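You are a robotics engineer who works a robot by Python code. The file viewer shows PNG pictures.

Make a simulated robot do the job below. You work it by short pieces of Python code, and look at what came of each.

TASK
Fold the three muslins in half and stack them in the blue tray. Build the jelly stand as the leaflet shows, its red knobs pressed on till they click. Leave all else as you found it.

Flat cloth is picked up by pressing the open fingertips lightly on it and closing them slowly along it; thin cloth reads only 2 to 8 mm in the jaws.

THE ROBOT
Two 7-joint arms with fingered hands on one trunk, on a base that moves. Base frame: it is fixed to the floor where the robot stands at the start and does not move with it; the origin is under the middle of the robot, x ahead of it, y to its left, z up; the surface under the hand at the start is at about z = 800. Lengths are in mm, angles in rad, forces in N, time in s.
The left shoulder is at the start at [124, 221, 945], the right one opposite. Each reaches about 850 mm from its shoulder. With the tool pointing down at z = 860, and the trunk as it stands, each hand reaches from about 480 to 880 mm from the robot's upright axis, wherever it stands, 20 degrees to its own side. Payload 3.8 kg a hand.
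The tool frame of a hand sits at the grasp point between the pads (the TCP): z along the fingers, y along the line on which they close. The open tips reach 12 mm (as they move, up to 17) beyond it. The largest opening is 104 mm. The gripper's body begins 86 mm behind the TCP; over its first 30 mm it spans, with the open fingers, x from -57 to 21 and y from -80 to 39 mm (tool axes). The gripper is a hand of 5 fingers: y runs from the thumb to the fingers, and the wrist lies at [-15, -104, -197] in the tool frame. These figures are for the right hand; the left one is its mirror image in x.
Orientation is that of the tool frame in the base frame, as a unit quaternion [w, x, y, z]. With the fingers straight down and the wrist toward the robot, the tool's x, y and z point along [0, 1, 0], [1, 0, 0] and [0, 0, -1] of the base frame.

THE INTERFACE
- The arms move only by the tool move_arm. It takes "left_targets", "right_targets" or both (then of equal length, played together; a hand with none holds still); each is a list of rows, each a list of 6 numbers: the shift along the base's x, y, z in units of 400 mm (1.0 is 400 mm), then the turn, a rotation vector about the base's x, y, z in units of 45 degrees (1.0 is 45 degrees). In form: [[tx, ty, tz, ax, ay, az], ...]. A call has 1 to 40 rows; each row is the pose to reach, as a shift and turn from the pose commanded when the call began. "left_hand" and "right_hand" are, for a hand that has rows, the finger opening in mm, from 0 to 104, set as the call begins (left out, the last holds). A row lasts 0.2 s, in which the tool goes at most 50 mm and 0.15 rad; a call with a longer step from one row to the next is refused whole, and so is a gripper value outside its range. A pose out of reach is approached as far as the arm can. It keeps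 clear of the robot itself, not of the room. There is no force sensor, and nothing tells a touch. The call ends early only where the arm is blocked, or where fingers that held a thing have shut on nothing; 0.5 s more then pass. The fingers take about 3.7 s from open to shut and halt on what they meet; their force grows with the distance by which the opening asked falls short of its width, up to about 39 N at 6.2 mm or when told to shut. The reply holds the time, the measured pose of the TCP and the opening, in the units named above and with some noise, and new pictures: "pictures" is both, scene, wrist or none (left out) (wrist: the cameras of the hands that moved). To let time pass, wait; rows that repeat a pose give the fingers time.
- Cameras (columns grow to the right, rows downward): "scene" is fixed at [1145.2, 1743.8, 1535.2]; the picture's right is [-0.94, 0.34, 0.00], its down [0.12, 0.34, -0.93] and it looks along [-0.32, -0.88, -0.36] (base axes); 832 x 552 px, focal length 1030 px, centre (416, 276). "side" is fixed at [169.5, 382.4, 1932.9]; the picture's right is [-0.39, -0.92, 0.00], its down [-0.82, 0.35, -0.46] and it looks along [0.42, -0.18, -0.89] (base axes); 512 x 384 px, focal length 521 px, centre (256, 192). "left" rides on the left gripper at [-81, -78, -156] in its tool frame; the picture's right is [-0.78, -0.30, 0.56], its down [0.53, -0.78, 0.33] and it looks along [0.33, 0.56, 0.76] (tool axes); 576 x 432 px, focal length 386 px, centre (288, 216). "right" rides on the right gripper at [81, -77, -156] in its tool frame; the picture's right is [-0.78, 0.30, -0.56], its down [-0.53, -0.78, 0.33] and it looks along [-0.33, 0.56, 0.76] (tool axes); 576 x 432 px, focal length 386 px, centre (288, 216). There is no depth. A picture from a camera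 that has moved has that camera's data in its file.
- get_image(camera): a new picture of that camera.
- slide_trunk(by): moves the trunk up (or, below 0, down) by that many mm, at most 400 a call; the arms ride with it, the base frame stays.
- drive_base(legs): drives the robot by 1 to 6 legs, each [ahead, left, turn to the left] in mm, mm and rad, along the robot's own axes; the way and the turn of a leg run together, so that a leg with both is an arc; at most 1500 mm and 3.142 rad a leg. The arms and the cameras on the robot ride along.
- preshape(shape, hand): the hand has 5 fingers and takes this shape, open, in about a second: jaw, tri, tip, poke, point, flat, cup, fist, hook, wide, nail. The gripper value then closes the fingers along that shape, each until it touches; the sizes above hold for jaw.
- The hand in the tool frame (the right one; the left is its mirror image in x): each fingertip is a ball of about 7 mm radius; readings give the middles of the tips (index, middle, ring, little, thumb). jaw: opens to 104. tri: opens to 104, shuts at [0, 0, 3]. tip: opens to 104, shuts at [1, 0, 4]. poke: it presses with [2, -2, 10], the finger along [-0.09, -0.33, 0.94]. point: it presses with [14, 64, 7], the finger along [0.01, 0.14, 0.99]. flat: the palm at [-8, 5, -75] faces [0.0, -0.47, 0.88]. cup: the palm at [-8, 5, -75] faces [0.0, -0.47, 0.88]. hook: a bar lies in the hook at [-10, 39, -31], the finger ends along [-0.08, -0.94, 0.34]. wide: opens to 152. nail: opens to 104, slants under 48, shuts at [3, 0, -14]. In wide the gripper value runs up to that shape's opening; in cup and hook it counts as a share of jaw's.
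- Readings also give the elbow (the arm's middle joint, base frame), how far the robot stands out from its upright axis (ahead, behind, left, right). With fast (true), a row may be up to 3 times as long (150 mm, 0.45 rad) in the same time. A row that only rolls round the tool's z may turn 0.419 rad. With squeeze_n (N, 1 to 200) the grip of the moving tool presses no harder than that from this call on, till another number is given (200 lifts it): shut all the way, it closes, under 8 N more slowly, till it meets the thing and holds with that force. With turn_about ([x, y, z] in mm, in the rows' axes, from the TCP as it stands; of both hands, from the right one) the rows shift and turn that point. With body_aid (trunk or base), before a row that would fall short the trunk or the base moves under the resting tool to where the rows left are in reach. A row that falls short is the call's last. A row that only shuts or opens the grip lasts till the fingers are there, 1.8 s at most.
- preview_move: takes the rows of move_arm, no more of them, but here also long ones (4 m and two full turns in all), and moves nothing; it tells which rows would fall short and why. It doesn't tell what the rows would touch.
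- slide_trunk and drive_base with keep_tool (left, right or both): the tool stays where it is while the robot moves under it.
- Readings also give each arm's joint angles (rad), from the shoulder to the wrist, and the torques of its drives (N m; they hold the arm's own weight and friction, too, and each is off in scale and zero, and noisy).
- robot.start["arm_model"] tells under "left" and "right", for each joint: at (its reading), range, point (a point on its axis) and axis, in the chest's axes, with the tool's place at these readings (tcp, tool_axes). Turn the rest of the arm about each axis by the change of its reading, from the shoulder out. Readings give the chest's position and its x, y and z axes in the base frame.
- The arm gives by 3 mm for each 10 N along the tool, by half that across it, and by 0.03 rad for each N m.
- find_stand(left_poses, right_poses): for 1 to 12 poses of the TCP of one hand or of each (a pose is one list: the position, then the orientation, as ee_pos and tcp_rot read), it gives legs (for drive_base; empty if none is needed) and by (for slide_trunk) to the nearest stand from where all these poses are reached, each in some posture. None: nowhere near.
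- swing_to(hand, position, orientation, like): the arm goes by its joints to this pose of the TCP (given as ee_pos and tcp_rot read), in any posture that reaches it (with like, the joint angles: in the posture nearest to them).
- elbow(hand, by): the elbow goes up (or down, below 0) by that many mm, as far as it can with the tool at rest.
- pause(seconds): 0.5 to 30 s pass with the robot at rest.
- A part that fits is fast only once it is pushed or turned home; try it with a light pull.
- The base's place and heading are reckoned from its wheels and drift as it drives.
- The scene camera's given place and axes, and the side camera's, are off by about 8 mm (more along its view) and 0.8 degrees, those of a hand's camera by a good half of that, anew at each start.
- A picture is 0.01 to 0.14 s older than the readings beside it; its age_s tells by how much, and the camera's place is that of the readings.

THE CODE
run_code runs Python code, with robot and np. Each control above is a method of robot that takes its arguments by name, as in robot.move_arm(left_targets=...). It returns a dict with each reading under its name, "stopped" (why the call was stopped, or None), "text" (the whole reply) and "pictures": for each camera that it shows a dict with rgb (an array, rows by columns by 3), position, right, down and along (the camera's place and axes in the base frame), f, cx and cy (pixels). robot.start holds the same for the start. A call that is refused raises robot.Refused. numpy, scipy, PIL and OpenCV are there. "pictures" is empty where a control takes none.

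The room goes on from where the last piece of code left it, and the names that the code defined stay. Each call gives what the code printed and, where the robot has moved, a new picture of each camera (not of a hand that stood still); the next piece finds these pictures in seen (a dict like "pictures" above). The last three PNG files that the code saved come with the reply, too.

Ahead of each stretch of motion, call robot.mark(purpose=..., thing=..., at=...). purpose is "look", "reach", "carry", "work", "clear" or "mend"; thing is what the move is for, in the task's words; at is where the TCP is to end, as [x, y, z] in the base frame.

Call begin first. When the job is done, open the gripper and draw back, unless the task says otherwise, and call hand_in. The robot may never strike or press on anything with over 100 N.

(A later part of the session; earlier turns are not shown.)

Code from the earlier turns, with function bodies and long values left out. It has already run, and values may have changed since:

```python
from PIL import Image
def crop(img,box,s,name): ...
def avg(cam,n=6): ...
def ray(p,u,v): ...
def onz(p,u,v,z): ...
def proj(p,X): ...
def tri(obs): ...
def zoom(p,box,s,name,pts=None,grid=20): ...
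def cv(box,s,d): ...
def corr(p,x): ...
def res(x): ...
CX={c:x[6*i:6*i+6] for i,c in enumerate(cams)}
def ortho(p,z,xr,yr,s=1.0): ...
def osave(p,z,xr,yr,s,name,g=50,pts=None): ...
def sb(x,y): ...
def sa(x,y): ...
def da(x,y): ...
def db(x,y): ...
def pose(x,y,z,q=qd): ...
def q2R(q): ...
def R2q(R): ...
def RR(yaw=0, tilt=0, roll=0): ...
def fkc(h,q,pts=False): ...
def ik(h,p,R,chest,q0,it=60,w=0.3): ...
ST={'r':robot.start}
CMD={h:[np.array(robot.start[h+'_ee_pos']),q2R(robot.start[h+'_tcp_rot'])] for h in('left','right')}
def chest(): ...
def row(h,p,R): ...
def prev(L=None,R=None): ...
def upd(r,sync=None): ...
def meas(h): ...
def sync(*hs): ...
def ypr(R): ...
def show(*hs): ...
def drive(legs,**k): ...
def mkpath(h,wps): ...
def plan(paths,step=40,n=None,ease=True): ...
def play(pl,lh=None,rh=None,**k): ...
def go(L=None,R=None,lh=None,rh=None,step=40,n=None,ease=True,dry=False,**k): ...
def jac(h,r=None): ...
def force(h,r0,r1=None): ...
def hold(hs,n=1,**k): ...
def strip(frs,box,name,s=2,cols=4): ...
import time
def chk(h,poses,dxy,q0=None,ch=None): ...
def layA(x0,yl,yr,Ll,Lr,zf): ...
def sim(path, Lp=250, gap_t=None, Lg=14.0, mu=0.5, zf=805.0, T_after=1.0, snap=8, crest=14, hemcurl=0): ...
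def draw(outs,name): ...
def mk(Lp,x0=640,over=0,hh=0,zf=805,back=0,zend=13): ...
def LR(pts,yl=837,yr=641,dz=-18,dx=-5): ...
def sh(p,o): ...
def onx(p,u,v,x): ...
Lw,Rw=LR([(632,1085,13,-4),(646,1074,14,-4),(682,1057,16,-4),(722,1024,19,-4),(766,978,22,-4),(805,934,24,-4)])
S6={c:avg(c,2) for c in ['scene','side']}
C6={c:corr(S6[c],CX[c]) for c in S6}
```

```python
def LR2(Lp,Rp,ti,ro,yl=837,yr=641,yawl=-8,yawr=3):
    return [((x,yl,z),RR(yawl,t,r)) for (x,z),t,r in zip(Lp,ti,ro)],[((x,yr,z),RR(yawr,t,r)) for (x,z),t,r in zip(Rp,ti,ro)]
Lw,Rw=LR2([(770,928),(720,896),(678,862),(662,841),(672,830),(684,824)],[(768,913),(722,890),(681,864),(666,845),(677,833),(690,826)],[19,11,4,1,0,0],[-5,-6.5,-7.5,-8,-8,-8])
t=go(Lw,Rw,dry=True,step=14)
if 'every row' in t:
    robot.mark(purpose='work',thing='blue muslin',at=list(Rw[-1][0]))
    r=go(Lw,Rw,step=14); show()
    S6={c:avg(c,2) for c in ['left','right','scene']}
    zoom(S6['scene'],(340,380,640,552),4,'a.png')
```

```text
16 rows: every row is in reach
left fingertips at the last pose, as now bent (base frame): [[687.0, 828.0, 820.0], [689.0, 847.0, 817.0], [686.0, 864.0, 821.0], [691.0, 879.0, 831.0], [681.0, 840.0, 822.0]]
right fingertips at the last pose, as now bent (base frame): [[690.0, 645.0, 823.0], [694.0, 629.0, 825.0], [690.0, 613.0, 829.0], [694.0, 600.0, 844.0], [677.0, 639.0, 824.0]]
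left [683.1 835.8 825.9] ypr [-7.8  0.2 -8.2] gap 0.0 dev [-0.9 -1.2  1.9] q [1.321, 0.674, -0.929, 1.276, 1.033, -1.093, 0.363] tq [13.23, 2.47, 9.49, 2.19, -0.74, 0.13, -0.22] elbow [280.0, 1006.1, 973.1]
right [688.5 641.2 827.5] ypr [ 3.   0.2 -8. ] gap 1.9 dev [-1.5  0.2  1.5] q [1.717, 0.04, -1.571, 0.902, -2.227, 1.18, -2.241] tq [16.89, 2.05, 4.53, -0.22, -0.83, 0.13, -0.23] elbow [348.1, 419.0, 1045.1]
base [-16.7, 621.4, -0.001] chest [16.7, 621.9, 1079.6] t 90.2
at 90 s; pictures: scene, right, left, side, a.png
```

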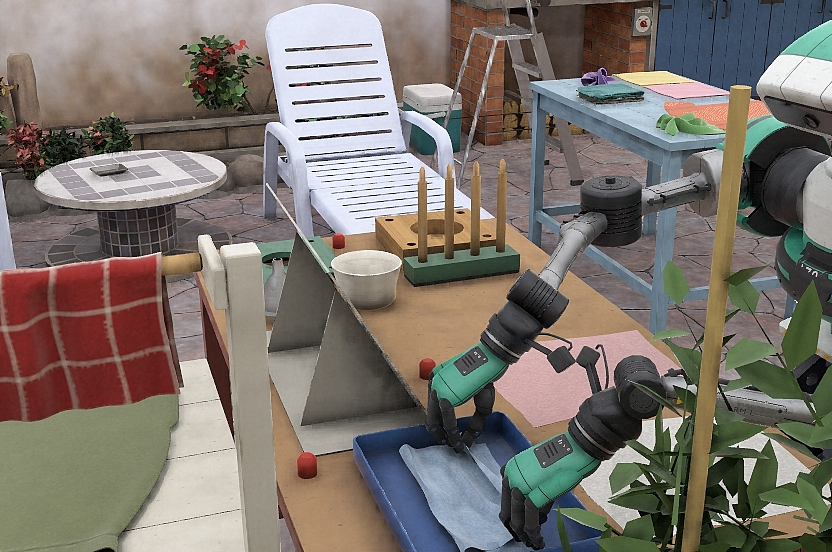

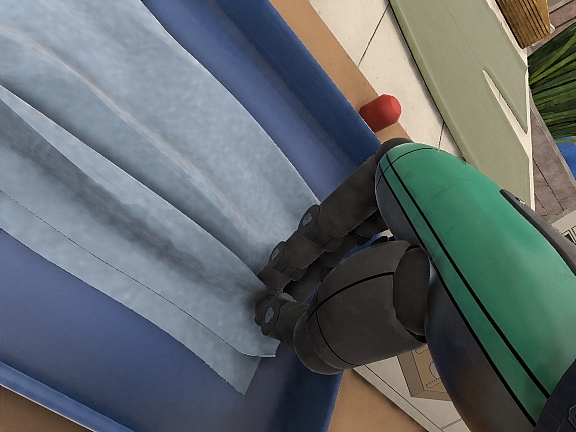

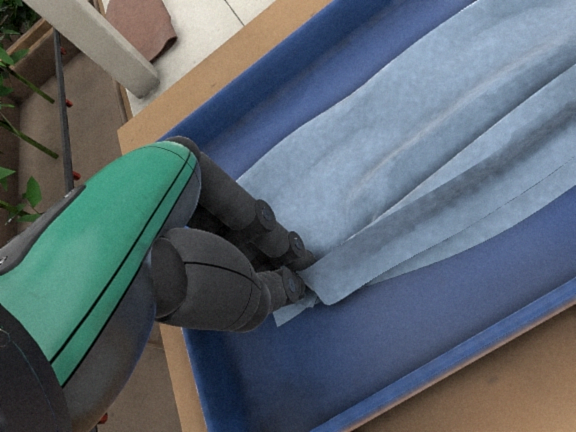

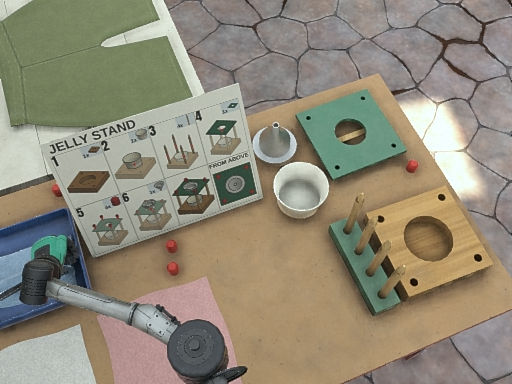

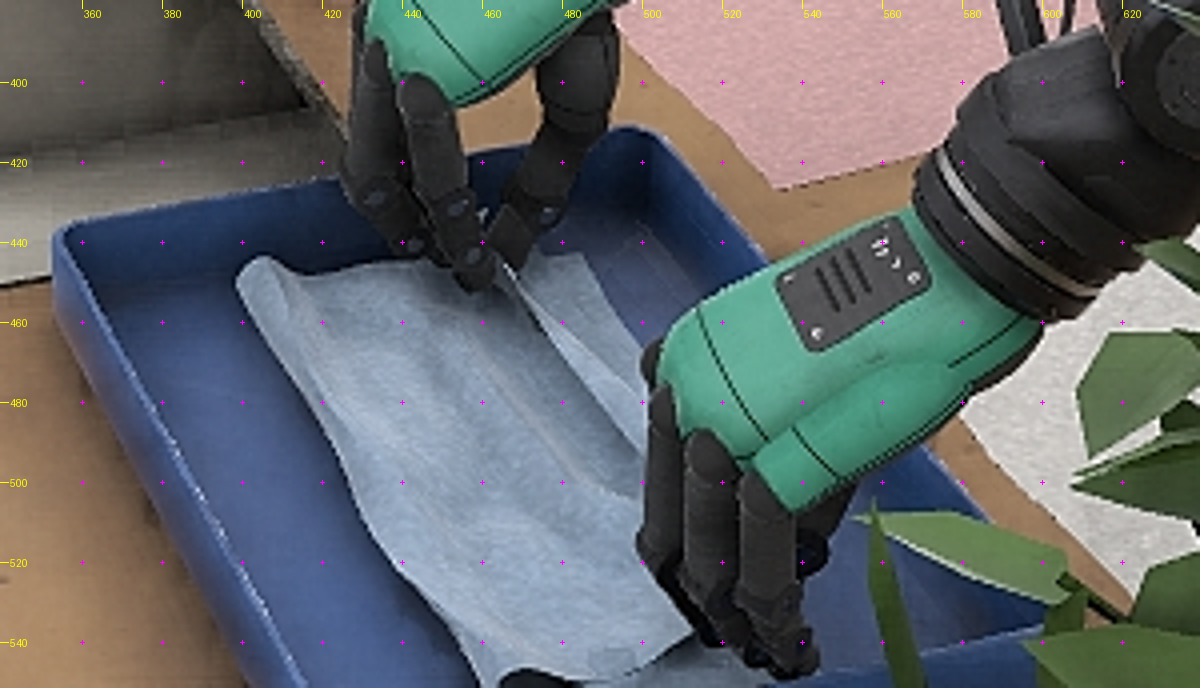

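```python
robot.mark(purpose='clear',thing='blue muslin',at=[660,641,930])
Lp=[(683,827),(682,827.5),(681,828),(680,829),(679,830),(678,833),(677,842),(674,865),(668,900),(660,930)]
Rp=[(689,829),(688,829),(687,829.5),(686,830),(685,831),(684,834),(682,843),(678,866),(670,900),(660,930)]
ro=[-8]*7+[-6,-4,-3]
pl={'left':[((x,837,z),RR(-8,0,r_)) for (x,z),r_ in zip(Lp,ro)],'right':[((x,641,z),RR(3,0,r_)) for (x,z),r_ in zip(Rp,ro)]}
r=play(pl,lh=62,rh=62); show()
S6={c:avg(c,2) for c in ['left','right','scene']}
C6={c:corr(S6[c],CX[c]) for c in S6}
zoom(S6['scene'],(340,380,640,552),4,'a.png')
osave(C6['left'],810,(580,860),(560,920),2.6,'b.png',g=20)
osave(C6['right'],810,(580,860),(560,920),2.6,'c.png',g=20)
```

```text
left [659.5 836.7 931. ] ypr [-7.7 -0.  -3. ] gap 60.5 dev [-0.5 -0.3  1. ] q [1.484, 0.721, -0.922, 1.428, 1.028, -1.342, 0.433] tq [13.71, 0.87, 11.43, 2.68, -0.29, 0.5, -0.01] elbow [285.1, 1018.1, 1014.9]
right [659.4 640.5 930.2] ypr [ 3.2 -0.  -3. ] gap 62.4 dev [-0.6 -0.5  0.2] q [1.833, 0.176, -1.438, 1.15, -2.143, 1.349, -2.217] tq [16.96, 0.37, 6.75, 0.2, -0.62, -0.57, -0.21] elbow [348.0, 378.0, 1084.0]
base [-16.6, 621.4, -0.001] chest [16.9, 621.9, 1080.8] t 93.2
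at 93 s; pictures: scene, right, left, side, a.png, b.png, c.png
```

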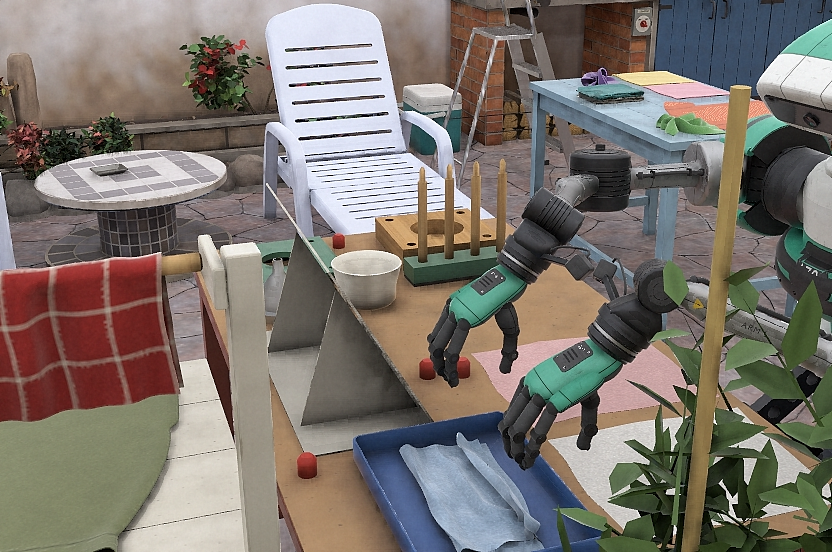

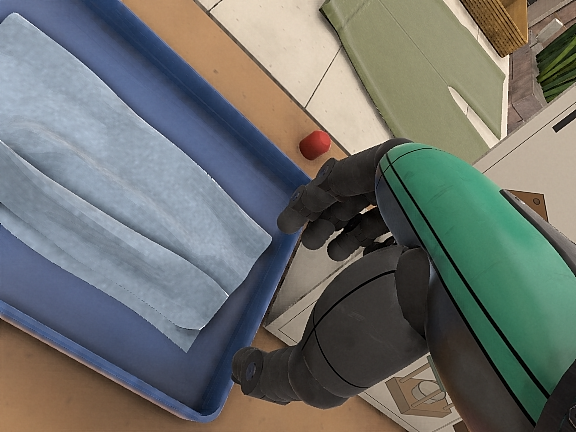

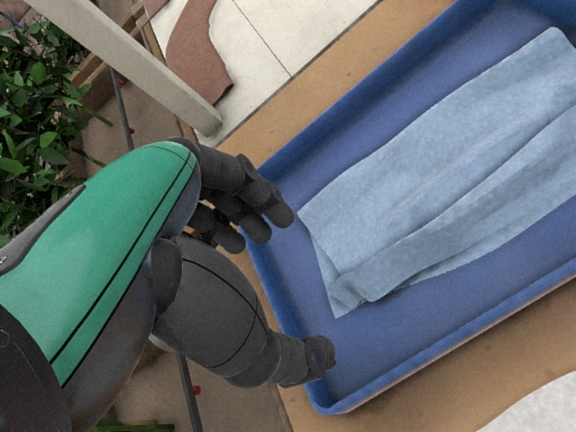

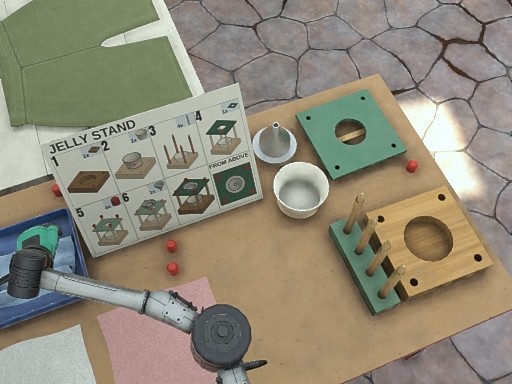

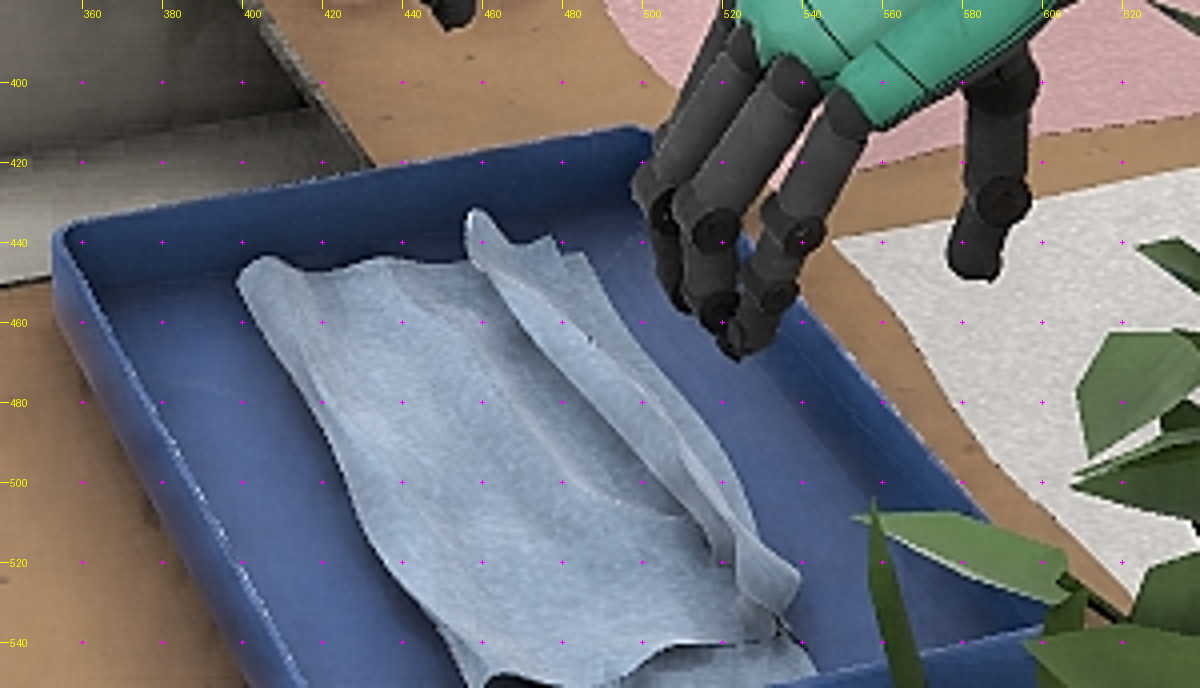

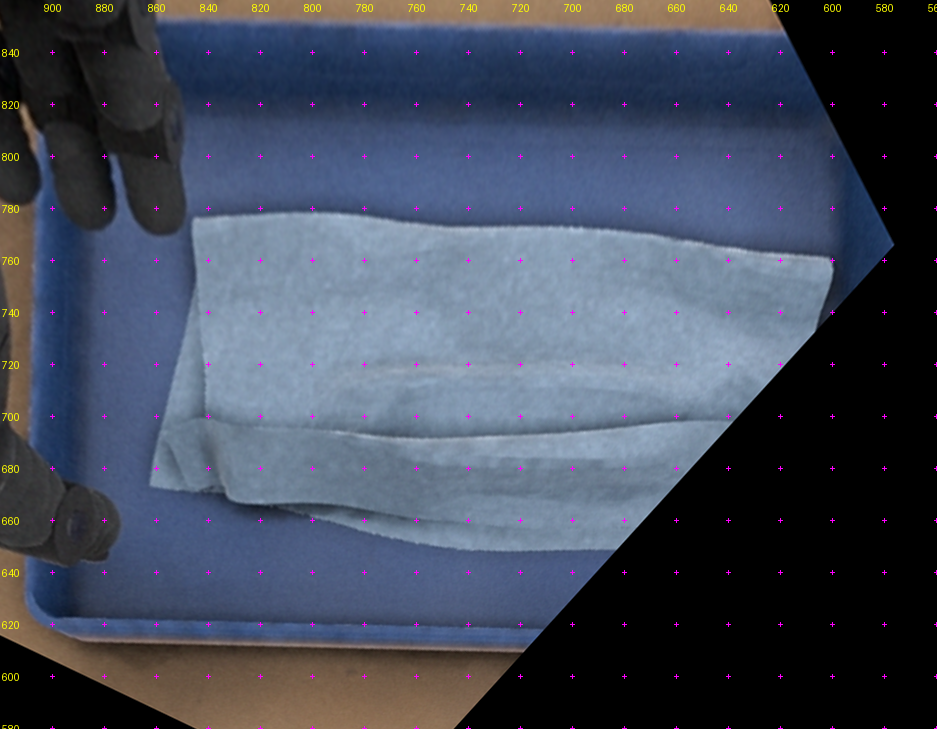

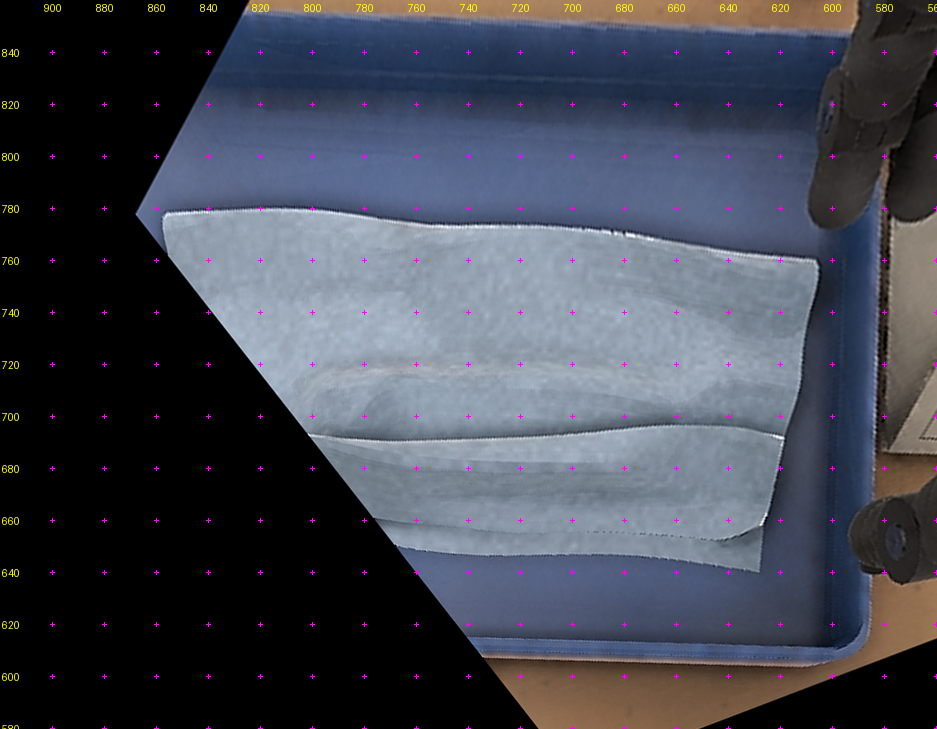

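```python
RLs=RR(-8,0.3,-2); RRs=RR(2,0.3,1.5)
pL=np.array([718,826]);pR=np.array([704,648])
print(ST['r']['left_fingertips'],ST['r']['right_fingertips'])
robot.mark(purpose='mend',thing='blue muslin',at=[*pR,821])
r0=go([((*pL,840),RLs)],[((*pR,840),RRs)],step=25)
r=play({'left':[((*pL,z),RLs) for z in (830,823,820.5)],'right':[((*pR,z),RRs) for z in (830,823,820.5)]}); show(); print(force('left',r0),force('right',r0))
```

```text
[[-6.5, 37.8, 4.1], [11.2, 38.1, 4.5], [27.9, 39.0, 0.2], [43.5, 41.9, -12.2], [-0.6, -39.2, 2.8]] [[6.7, 37.8, 4.5], [-10.3, 37.8, 4.1], [-27.4, 39.2, 0.1], [-43.4, 41.3, -11.6], [0.3, -38.2, 2.4]]
left [716.9 825.7 821.4] ypr [-7.9  0.1 -1.9] gap 60.5 dev [-1.1 -0.3  0.9] q [1.421, 0.538, -1.014, 1.082, 0.949, -1.08, 0.325] tq [14.72, 0.97, 9.87, 3.74, -0.22, 0.43, 0.01] elbow [306.8, 970.8, 986.0]
right [704.  647.3 821.1] ypr [1.9 0.4 1.6] gap 62.4 dev [ 0.  -0.7  0.6] q [1.67, 0.061, -1.491, 0.85, -2.19, 1.065, -2.25] tq [16.74, -0.38, 5.28, 0.65, -0.27, -0.45, -0.27] elbow [346.9, 412.0, 1034.2]
base [-16.6, 621.4, -0.001] chest [17.3, 622.0, 1079.5] t 96.1
[-0.1 -0.   0.7] [ 1.  -0.4  1.6]
at 96 s; pictures: scene, right, left, side
```

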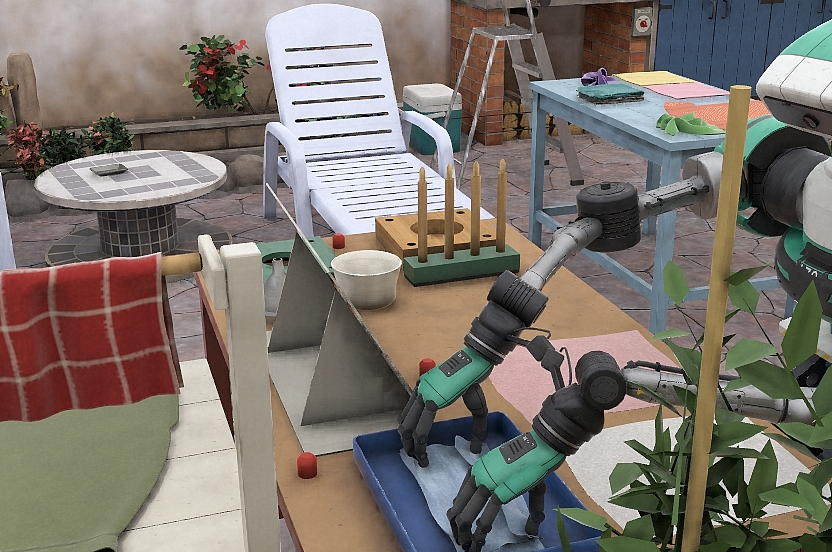

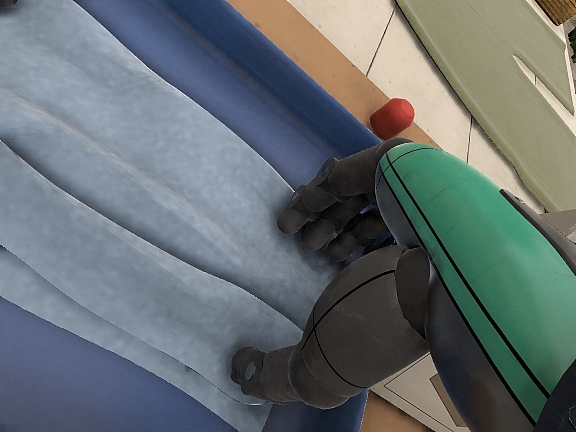

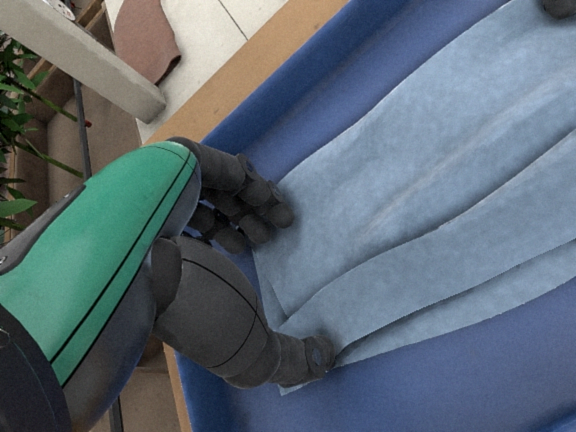

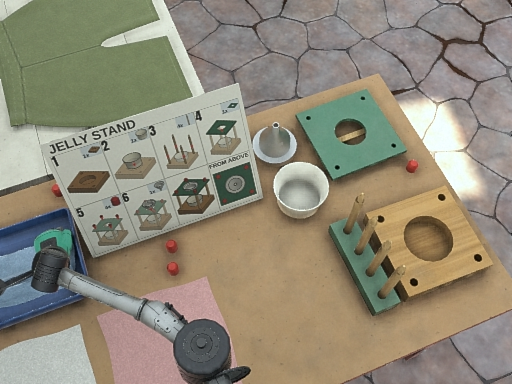

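```python
robot.mark(purpose='mend',thing='blue muslin',at=[pR[0]+21,pR[1],818])
def dirn(yaw): return np.array([np.cos(np.radians(yaw)),np.sin(np.radians(yaw))])
ds=[1.5,4,7,10,13,16,19,21,21]; zs=[819,818.7,818.5,818.4,818.3,818.2,818,818,818]
pl={'left':[((*(pL+dirn(-8)*d),z),RR(-8,0.5,-2)) for d,z in zip(ds,zs)],'right':[((*(pR+dirn(2)*d),z),RR(2,0.6,1.5)) for d,z in zip(ds,zs)]}
r=play(pl,lh=104,rh=104); show(); print(force('left',r0),force('right',r0)); print(r['left_fingertips'],r['right_fingertips'])
zoom(avg('scene',2),(340,380,640,552),4,'a.png')
```

```text
left [737.7 823.1 819.7] ypr [-7.9  0.8 -2.1] gap 96.6 dev [-1.1  0.   1.7] q [1.456, 0.454, -1.009, 0.927, 0.956, -1.033, 0.255] tq [14.52, 0.91, 8.32, 3.6, -0.15, 0.31, 0.02] elbow [319.1, 948.9, 991.9]
right [724.7 647.7 819.4] ypr [2.  0.9 1.4] gap 99.3 dev [-0.3 -1.   1.4] q [1.672, -0.042, -1.477, 0.637, -2.159, 1.0, -2.354] tq [16.95, -0.15, 4.04, 0.92, -0.24, -0.47, -0.2] elbow [344.0, 441.9, 1035.0]
base [-16.6, 621.4, -0.001] chest [16.9, 621.8, 1079.4] t 98.6
[0.  0.1 1.7] [ 0.5 -0.4  2. ]
[[-6.2, 58.7, 3.5], [11.0, 58.8, 4.0], [27.0, 60.0, 0.2], [43.5, 56.2, -19.2], [0.3, -59.9, 1.8]] [[6.3, 59.0, 3.6], [-11.4, 59.5, 3.3], [-28.3, 60.2, 0.2], [-42.8, 56.5, -19.3], [0.0, -60.2, 2.8]]
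at 99 s; pictures: scene, right, left, side, a.png
```

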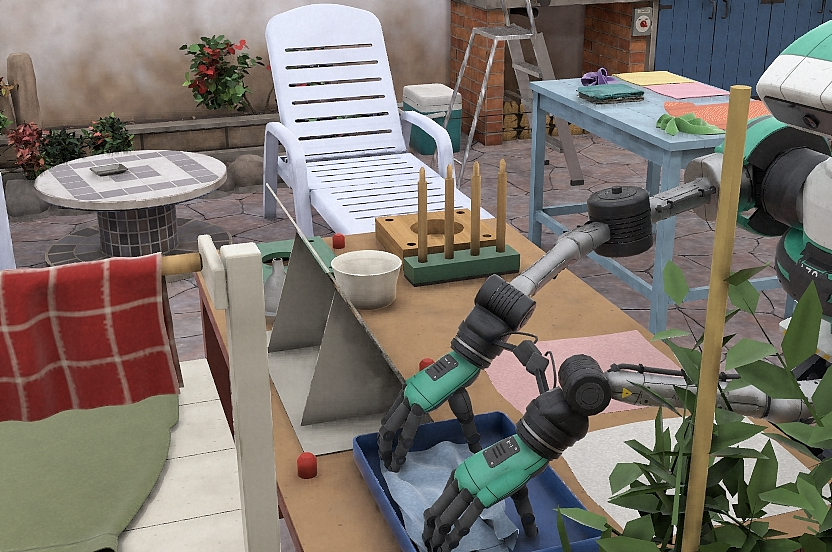

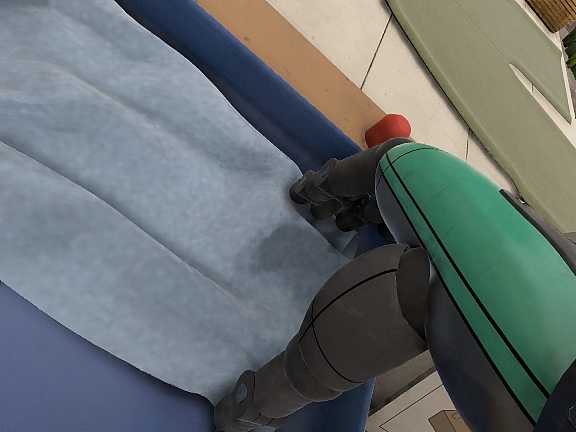

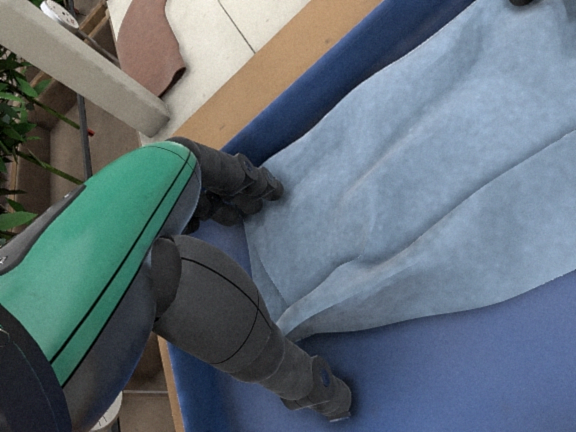

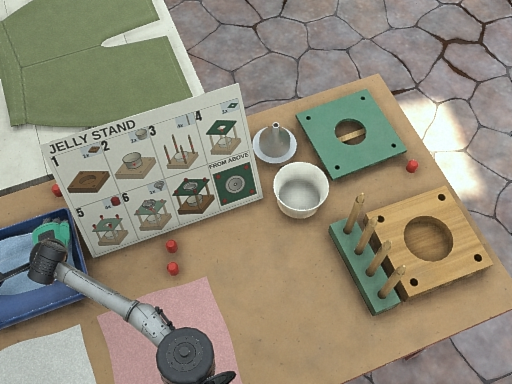

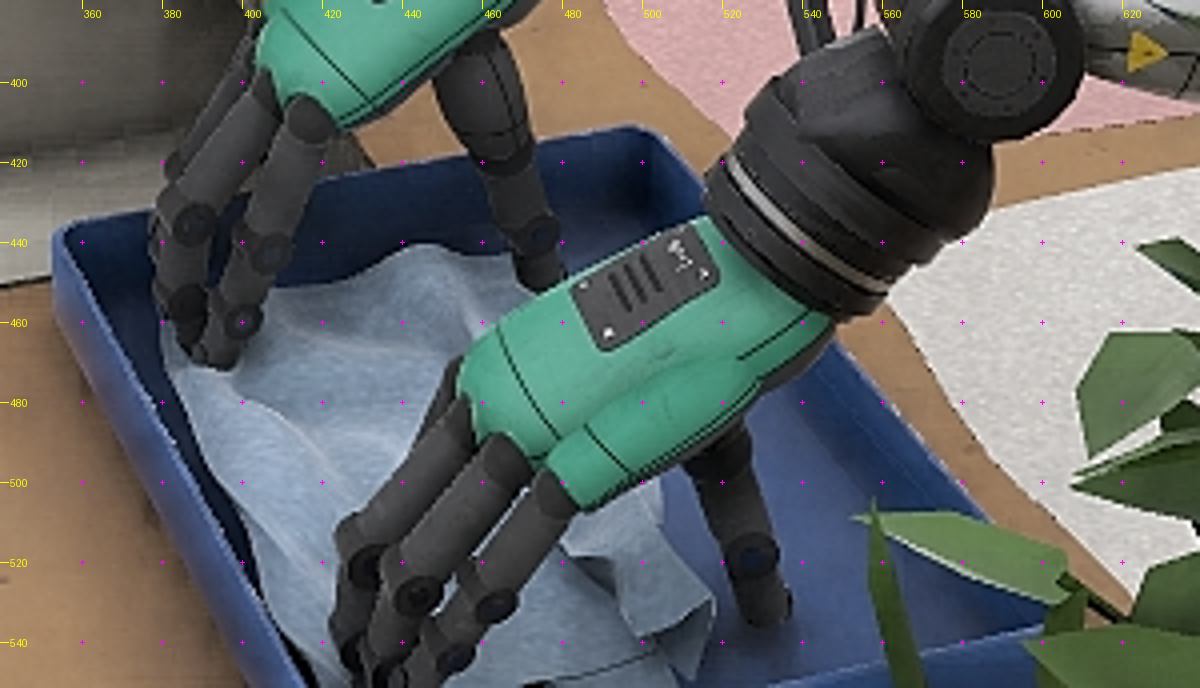

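```python
robot.mark(purpose='clear',thing='blue muslin',at=[690,648,910])
r=go([((734,823,850),RLs),((700,826,910),RLs)],[((721,648,850),RRs),((690,648,910),RRs)],step=25,lh=62,rh=62); show()
def look(z=810,box=(340,380,640,552),xr=(580,860),yr=(560,920)):
    global S6,C6
    S6={c:avg(c,2) for c in ['left','right','scene']}
    C6={c:corr(S6[c],CX[c]) for c in S6}
    zoom(S6['scene'],box,4,'a.png')
    osave(C6['left'],z,xr,yr,2.6,'b.png',g=20)
    osave(C6['right'],z,xr,yr,2.6,'c.png',g=20)
look()
```

```text
left [698.5 825.8 910.7] ypr [-7.9  0.2 -1.9] gap 61.3 dev [-1.5 -0.2  0.7] q [1.525, 0.597, -0.974, 1.222, 0.99, -1.265, 0.368] tq [14.99, 0.32, 11.06, 2.92, -0.18, 0.42, -0.05] elbow [306.0, 987.1, 1017.0]
right [689.7 646.5 909.8] ypr [1.9 0.4 1.5] gap 61.9 dev [-0.3 -1.5 -0.2] q [1.803, 0.122, -1.445, 0.988, -2.121, 1.222, -2.244] tq [17.47, 0.35, 6.32, 0.53, -0.4, -0.63, -0.26] elbow [349.0, 393.9, 1074.0]
base [-16.6, 621.4, -0.001] chest [17.5, 621.9, 1079.7] t 101.7
at 102 s; pictures: scene, right, left, side, a.png, b.png, c.png
```

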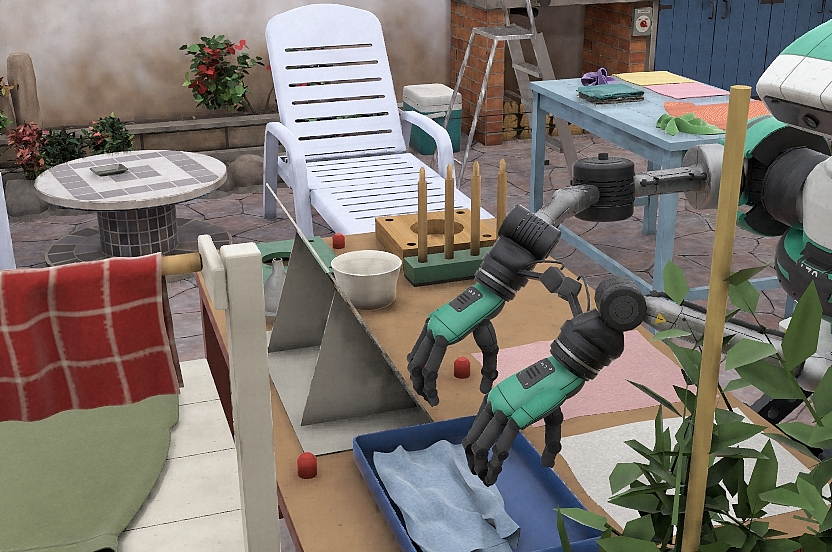

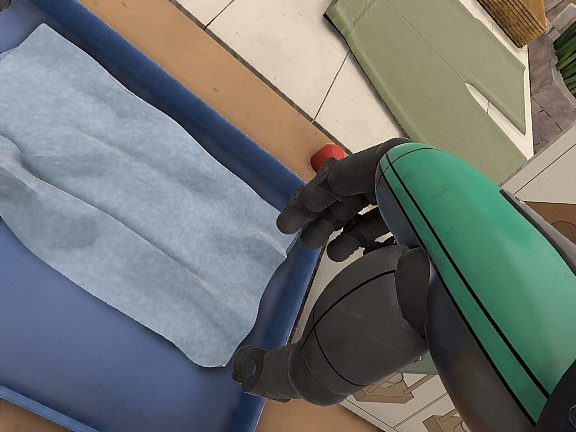

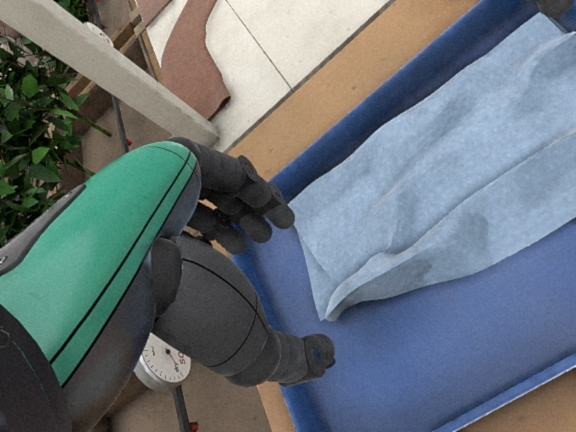

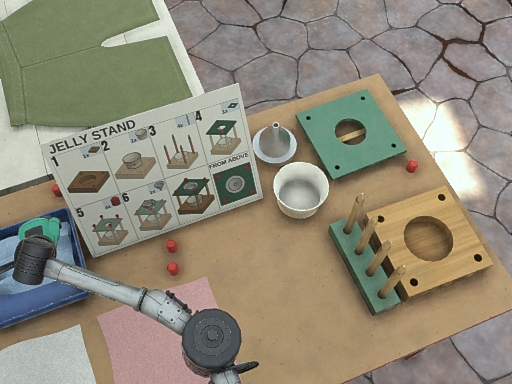

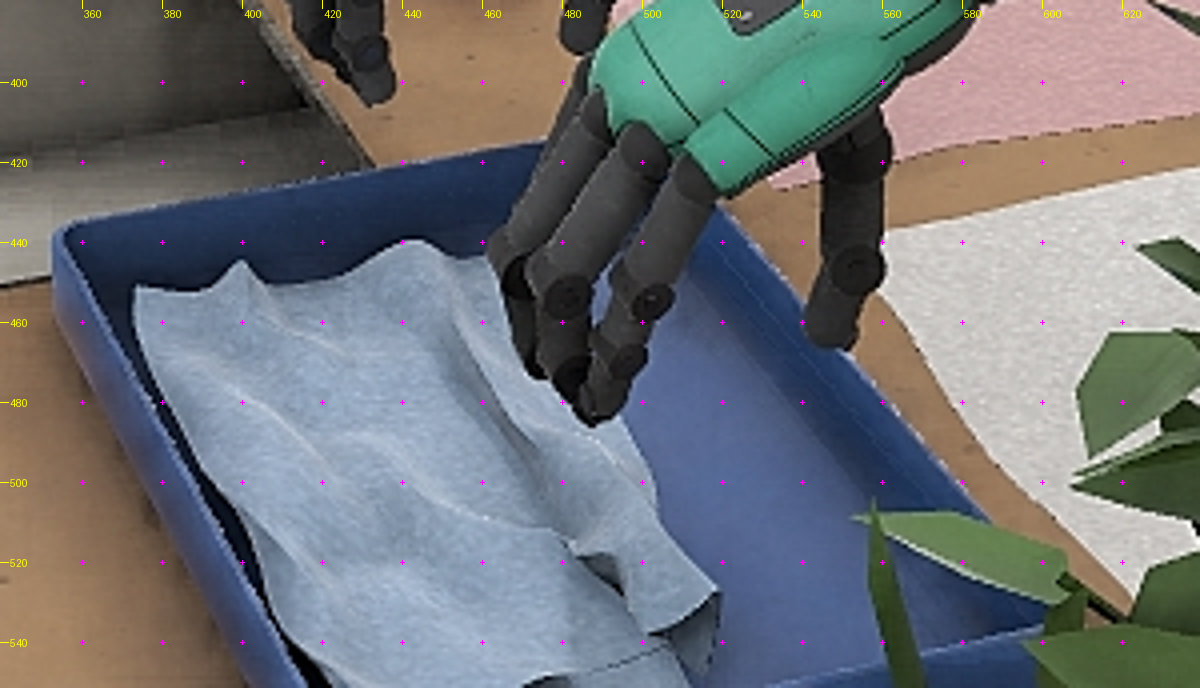

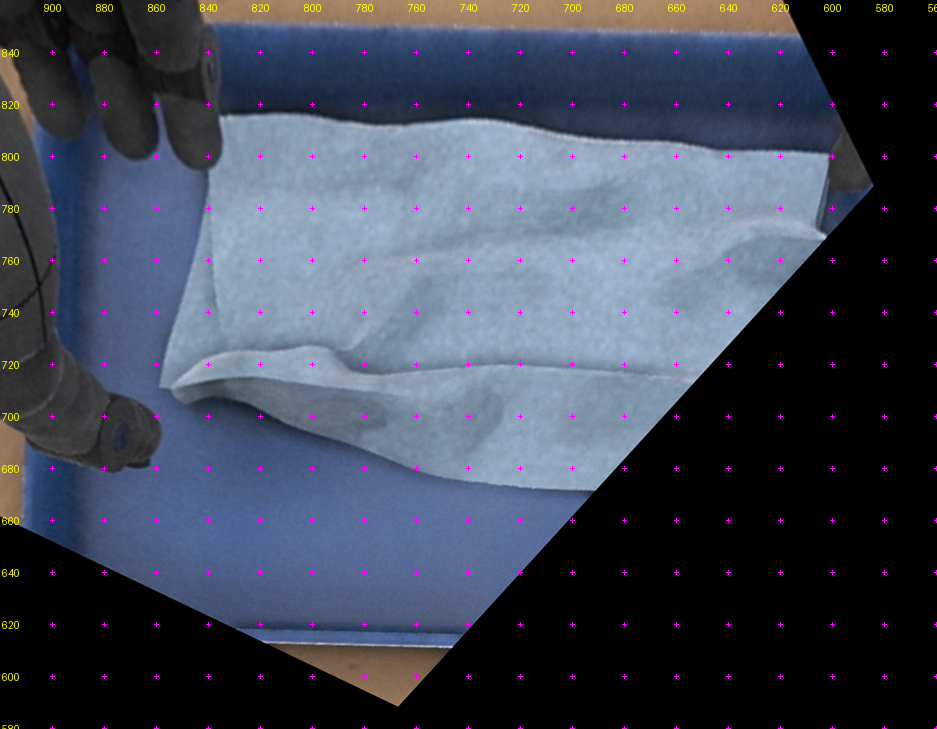

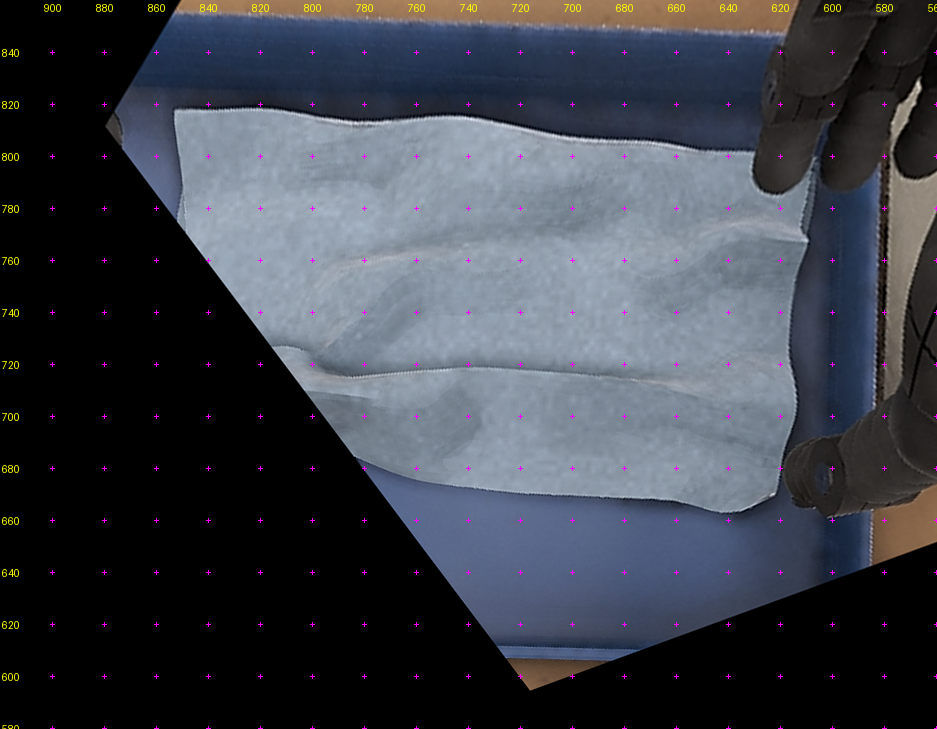

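```python
sync()
RLs=RR(-7,1,-2); RRs=RR(2,3,1.5)
pL=np.array([711,829]);pR=np.array([696.5,640])
robot.mark(purpose='mend',thing='blue muslin',at=[*pR,820])
r0=go([((*pL,842),RLs)],[((*pR,842),RRs)],step=20,lh=40,rh=43)
r=play({'left':[((*pL,z),RLs) for z in (832,826,824)],'right':[((*pR,z),RRs) for z in (830,822,819)]}); show(); print(force('left',r0),force('right',r0)); print(r['left_fingertips'],r['right_fingertips'])
f0=[robot.get_image(camera=c)['pictures'][c] for c in('left','right')]
r=play({'left':[((*pL,z),RLs) for z in (824,823.5)],'right':[((pR[0]-d,pR[1],819),RRs) for d in (1.5,3)]},lh=0,rh=0,squeeze_n=5); show(); print(r['left_fingertips'],r['right_fingertips'])
time.sleep(1.5)
f1=[robot.get_image(camera=c)['pictures'][c] for c in('left','right')]
strip(f0+f1,(170,170,400,400),'a.png',s=2.6,cols=2)
```

```text
left [712.4 829.1 824. ] ypr [-7.4  0.9 -2.1] gap 41.4 dev [1.4 0.1 0. ] q [1.396, 0.555, -0.991, 1.119, 0.93, -1.08, 0.342] tq [15.75, 0.77, 10.26, 3.59, -0.26, 0.52, -0.02] elbow [302.0, 976.1, 982.8]
right [697.4 641.1 830.8] ypr [1.8 4.7 0.4] gap 43.7 dev [ 0.9  1.1 11.8] q [1.67, 0.141, -1.515, 1.016, -2.295, 1.077, -2.135] tq [7.23, 0.14, 1.79, -0.15, 1.54, 0.08, 0.05] elbow [346.9, 389.1, 1034.1]
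base [-16.6, 621.4, -0.001] chest [14.8, 621.9, 1080.3] t 105.0
[ 0.2 -0.3 -0.8] [-1.2 -2.3 16.8]
[[-6.0, 27.6, 4.4], [11.1, 28.7, 4.0], [27.2, 28.1, -0.3], [42.8, 30.5, -11.3], [0.7, -28.4, 2.8]] [[6.5, 29.4, 4.6], [-11.0, 28.8, 3.3], [-28.0, 29.7, 1.0], [-43.2, 30.9, -12.1], [0.0, -29.3, 2.7]]
left [712.  828.6 824. ] ypr [-7.4  0.9 -2.1] gap 0.0 dev [ 1.  -0.4  0.5] q [1.396, 0.557, -0.991, 1.124, 0.929, -1.082, 0.346] tq [15.09, 1.1, 10.21, 3.87, -0.22, 0.4, 0.02] elbow [301.9, 976.0, 982.1]
right [694.5 640.8 829.8] ypr [1.8 4.6 0.5] gap 0.0 dev [ 1.   0.8 10.8] q [1.67, 0.152, -1.515, 1.037, -2.297, 1.08, -2.126] tq [7.26, 0.7, 1.95, 0.16, 1.28, 0.32, 0.09] elbow [346.0, 384.9, 1033.1]
base [-16.7, 621.4, -0.001] chest [15.0, 621.9, 1080.3] t 106.7
[[-7.0, 1.7, 5.0], [11.2, 3.6, 3.5], [27.6, 4.0, 0.1], [42.9, 4.1, -11.9], [0.2, -12.9, 2.6]] [[6.3, 6.2, 4.8], [-10.8, 5.8, 4.1], [-28.5, 0.5, 1.0], [-43.0, 33.9, -13.6], [0.5, -9.0, 3.0]]
at 109 s; pictures: scene, right, left, side, a.png
```

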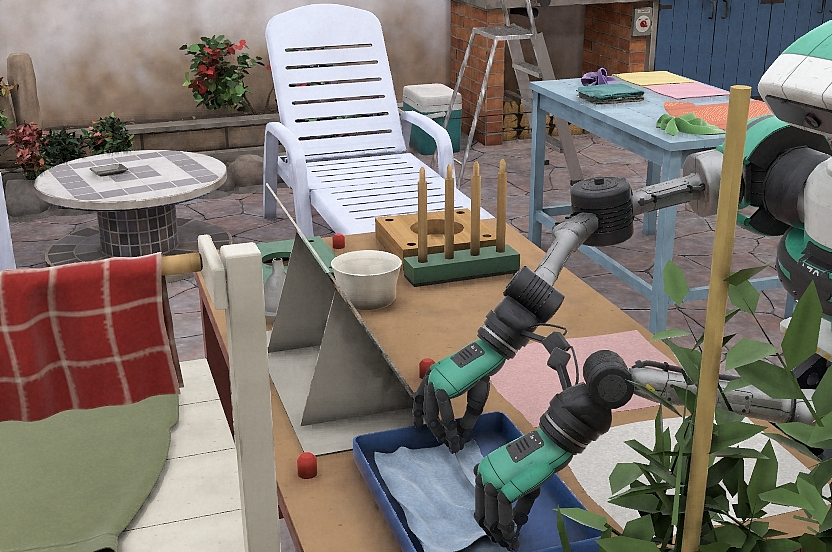

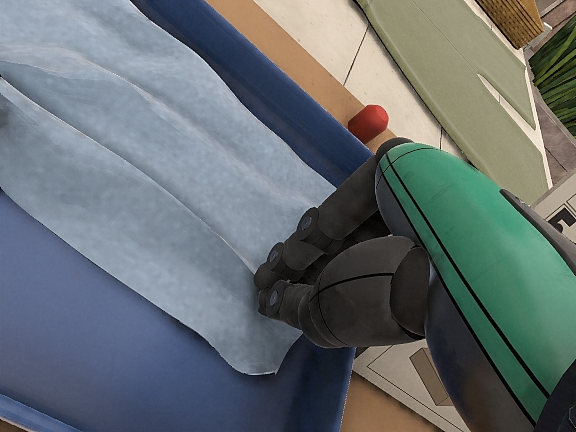

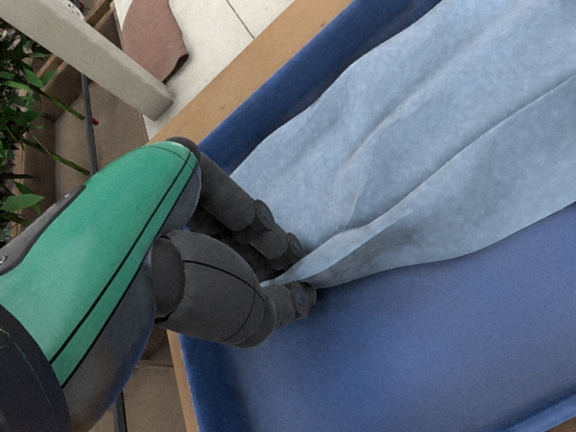

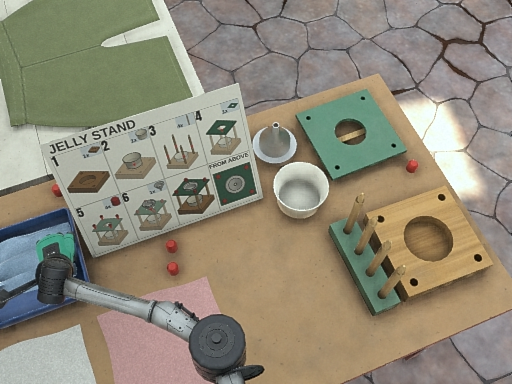

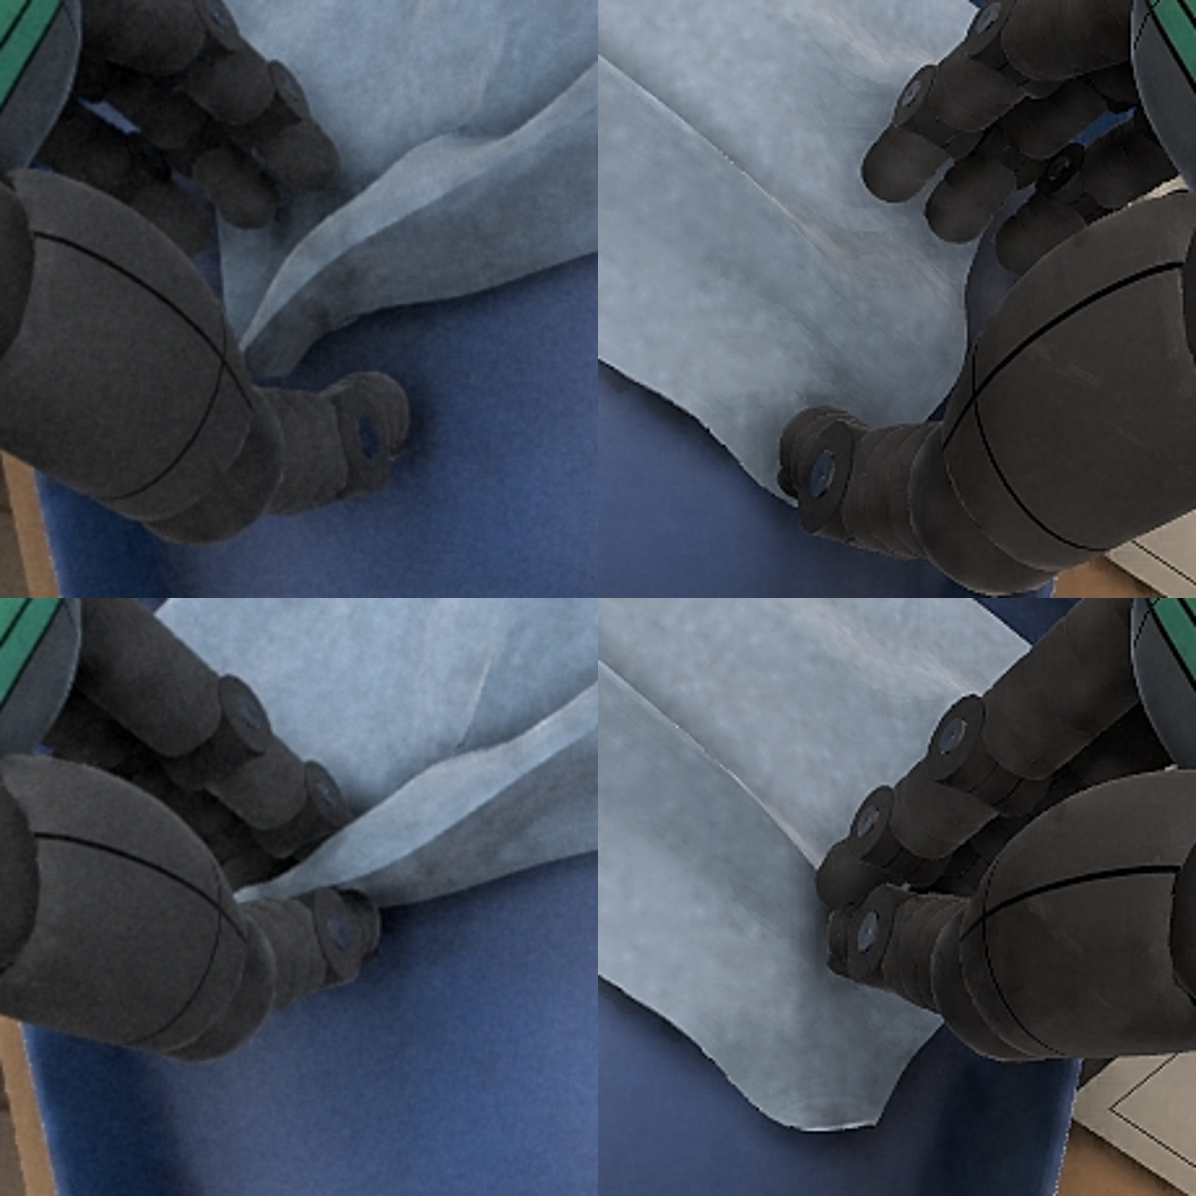

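```python
RRs=RR(5,3,0); pR=np.array([697.5,651.5])
robot.mark(purpose='mend',thing='blue muslin',at=[*pR,820])
pl={'right':[((694,640,830),RR(2,3,1)),((694,641,837),RR(3,3,.5)),((695,645,839),RR(4,3,0)),((696,649,839),RRs),((697,651,838),RRs),((*pR,837),RRs),((*pR,835),RRs)]}
r0=play(pl,rh=44); show('right')
d=meas('right')[0]-CMD['right'][0]
r=play({'right':[((*pR,z-d[2]),RRs) for z in (828,822,819.3)]}); show('right'); print(force('right',r0)); print(r['right_fingertips'])
```

```text
right [698.  652.2 836.2] ypr [ 5.   2.8 -0. ] gap 43.5 dev [0.5 0.7 1.2] q [1.686, 0.105, -1.501, 0.962, -2.229, 1.073, -2.234] tq [17.19, -0.57, 6.26, 0.68, -0.49, -0.72, -0.23] elbow [348.1, 399.9, 1039.0]
base [-16.6, 621.4, -0.001] chest [17.4, 622.0, 1080.1] t 111.4
right [696.9 652.6 822.1] ypr [5.1 2.7 0.1] gap 43.9 dev [-0.6  1.1  4. ] q [1.665, 0.099, -1.511, 0.949, -2.239, 1.051, -2.227] tq [14.31, -0.02, 4.23, -0.13, -0.22, -0.07, -0.32] elbow [346.9, 401.0, 1033.0]
base [-16.6, 621.4, -0.001] chest [16.4, 622.0, 1080.3] t 112.5
[0.6 1.2 4.6]
[[6.0, 28.4, 3.8], [-11.5, 28.7, 4.2], [-27.4, 29.3, 0.4], [-43.2, 31.7, -12.2], [-1.0, -30.4, 3.0]]
at 112 s; pictures: scene, right, side
```

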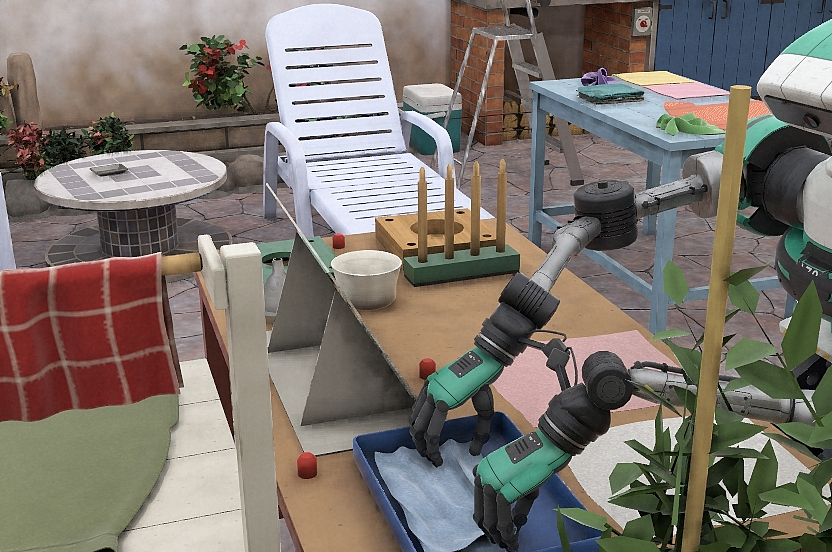

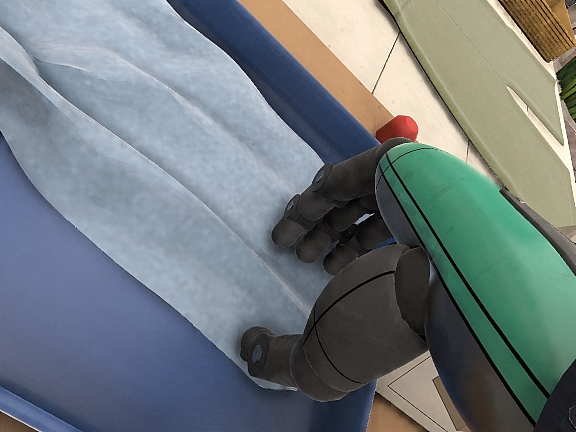

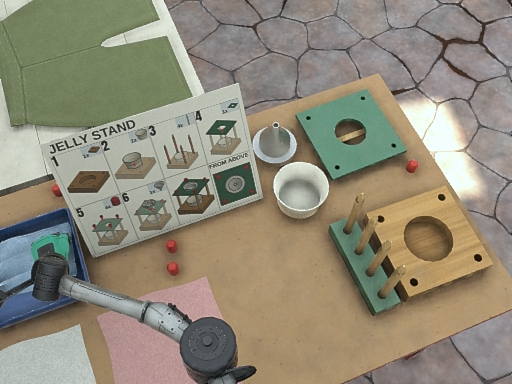

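```python
robot.mark(purpose='mend',thing='blue muslin',at=[*pR,821])
zc=CMD['right'][0][2]+1.3
r=play({'right':[((pR[0]-d_,pR[1],zc),RRs) for d_ in (0.5,1.5,2.5,3,3.2,3.4,3.6,3.8,4,4.2,4.4,4.6)]},rh=0,squeeze_n=5); show('right'); print(r['right_fingertips'])
time.sleep(1.0)
zoom(avg('right',2),(150,170,400,400),4,'a.png')
```

```text
right [693.5 652.8 822.8] ypr [ 5.   3.  -0.1] gap 0.0 dev [0.6 1.3 3.4] q [1.667, 0.113, -1.517, 0.984, -2.25, 1.059, -2.204] tq [14.16, 0.09, 4.38, 0.84, -0.04, 0.02, -0.21] elbow [347.0, 397.2, 1033.0]
base [-16.6, 621.4, -0.001] chest [16.6, 622.0, 1080.2] t 115.1
[[6.2, 1.2, 3.8], [-10.9, 0.5, 4.7], [-27.1, 0.4, -0.4], [-43.3, 1.8, -12.3], [-0.4, -12.3, 4.0]]
at 115 s; pictures: scene, right, side, a.png
```

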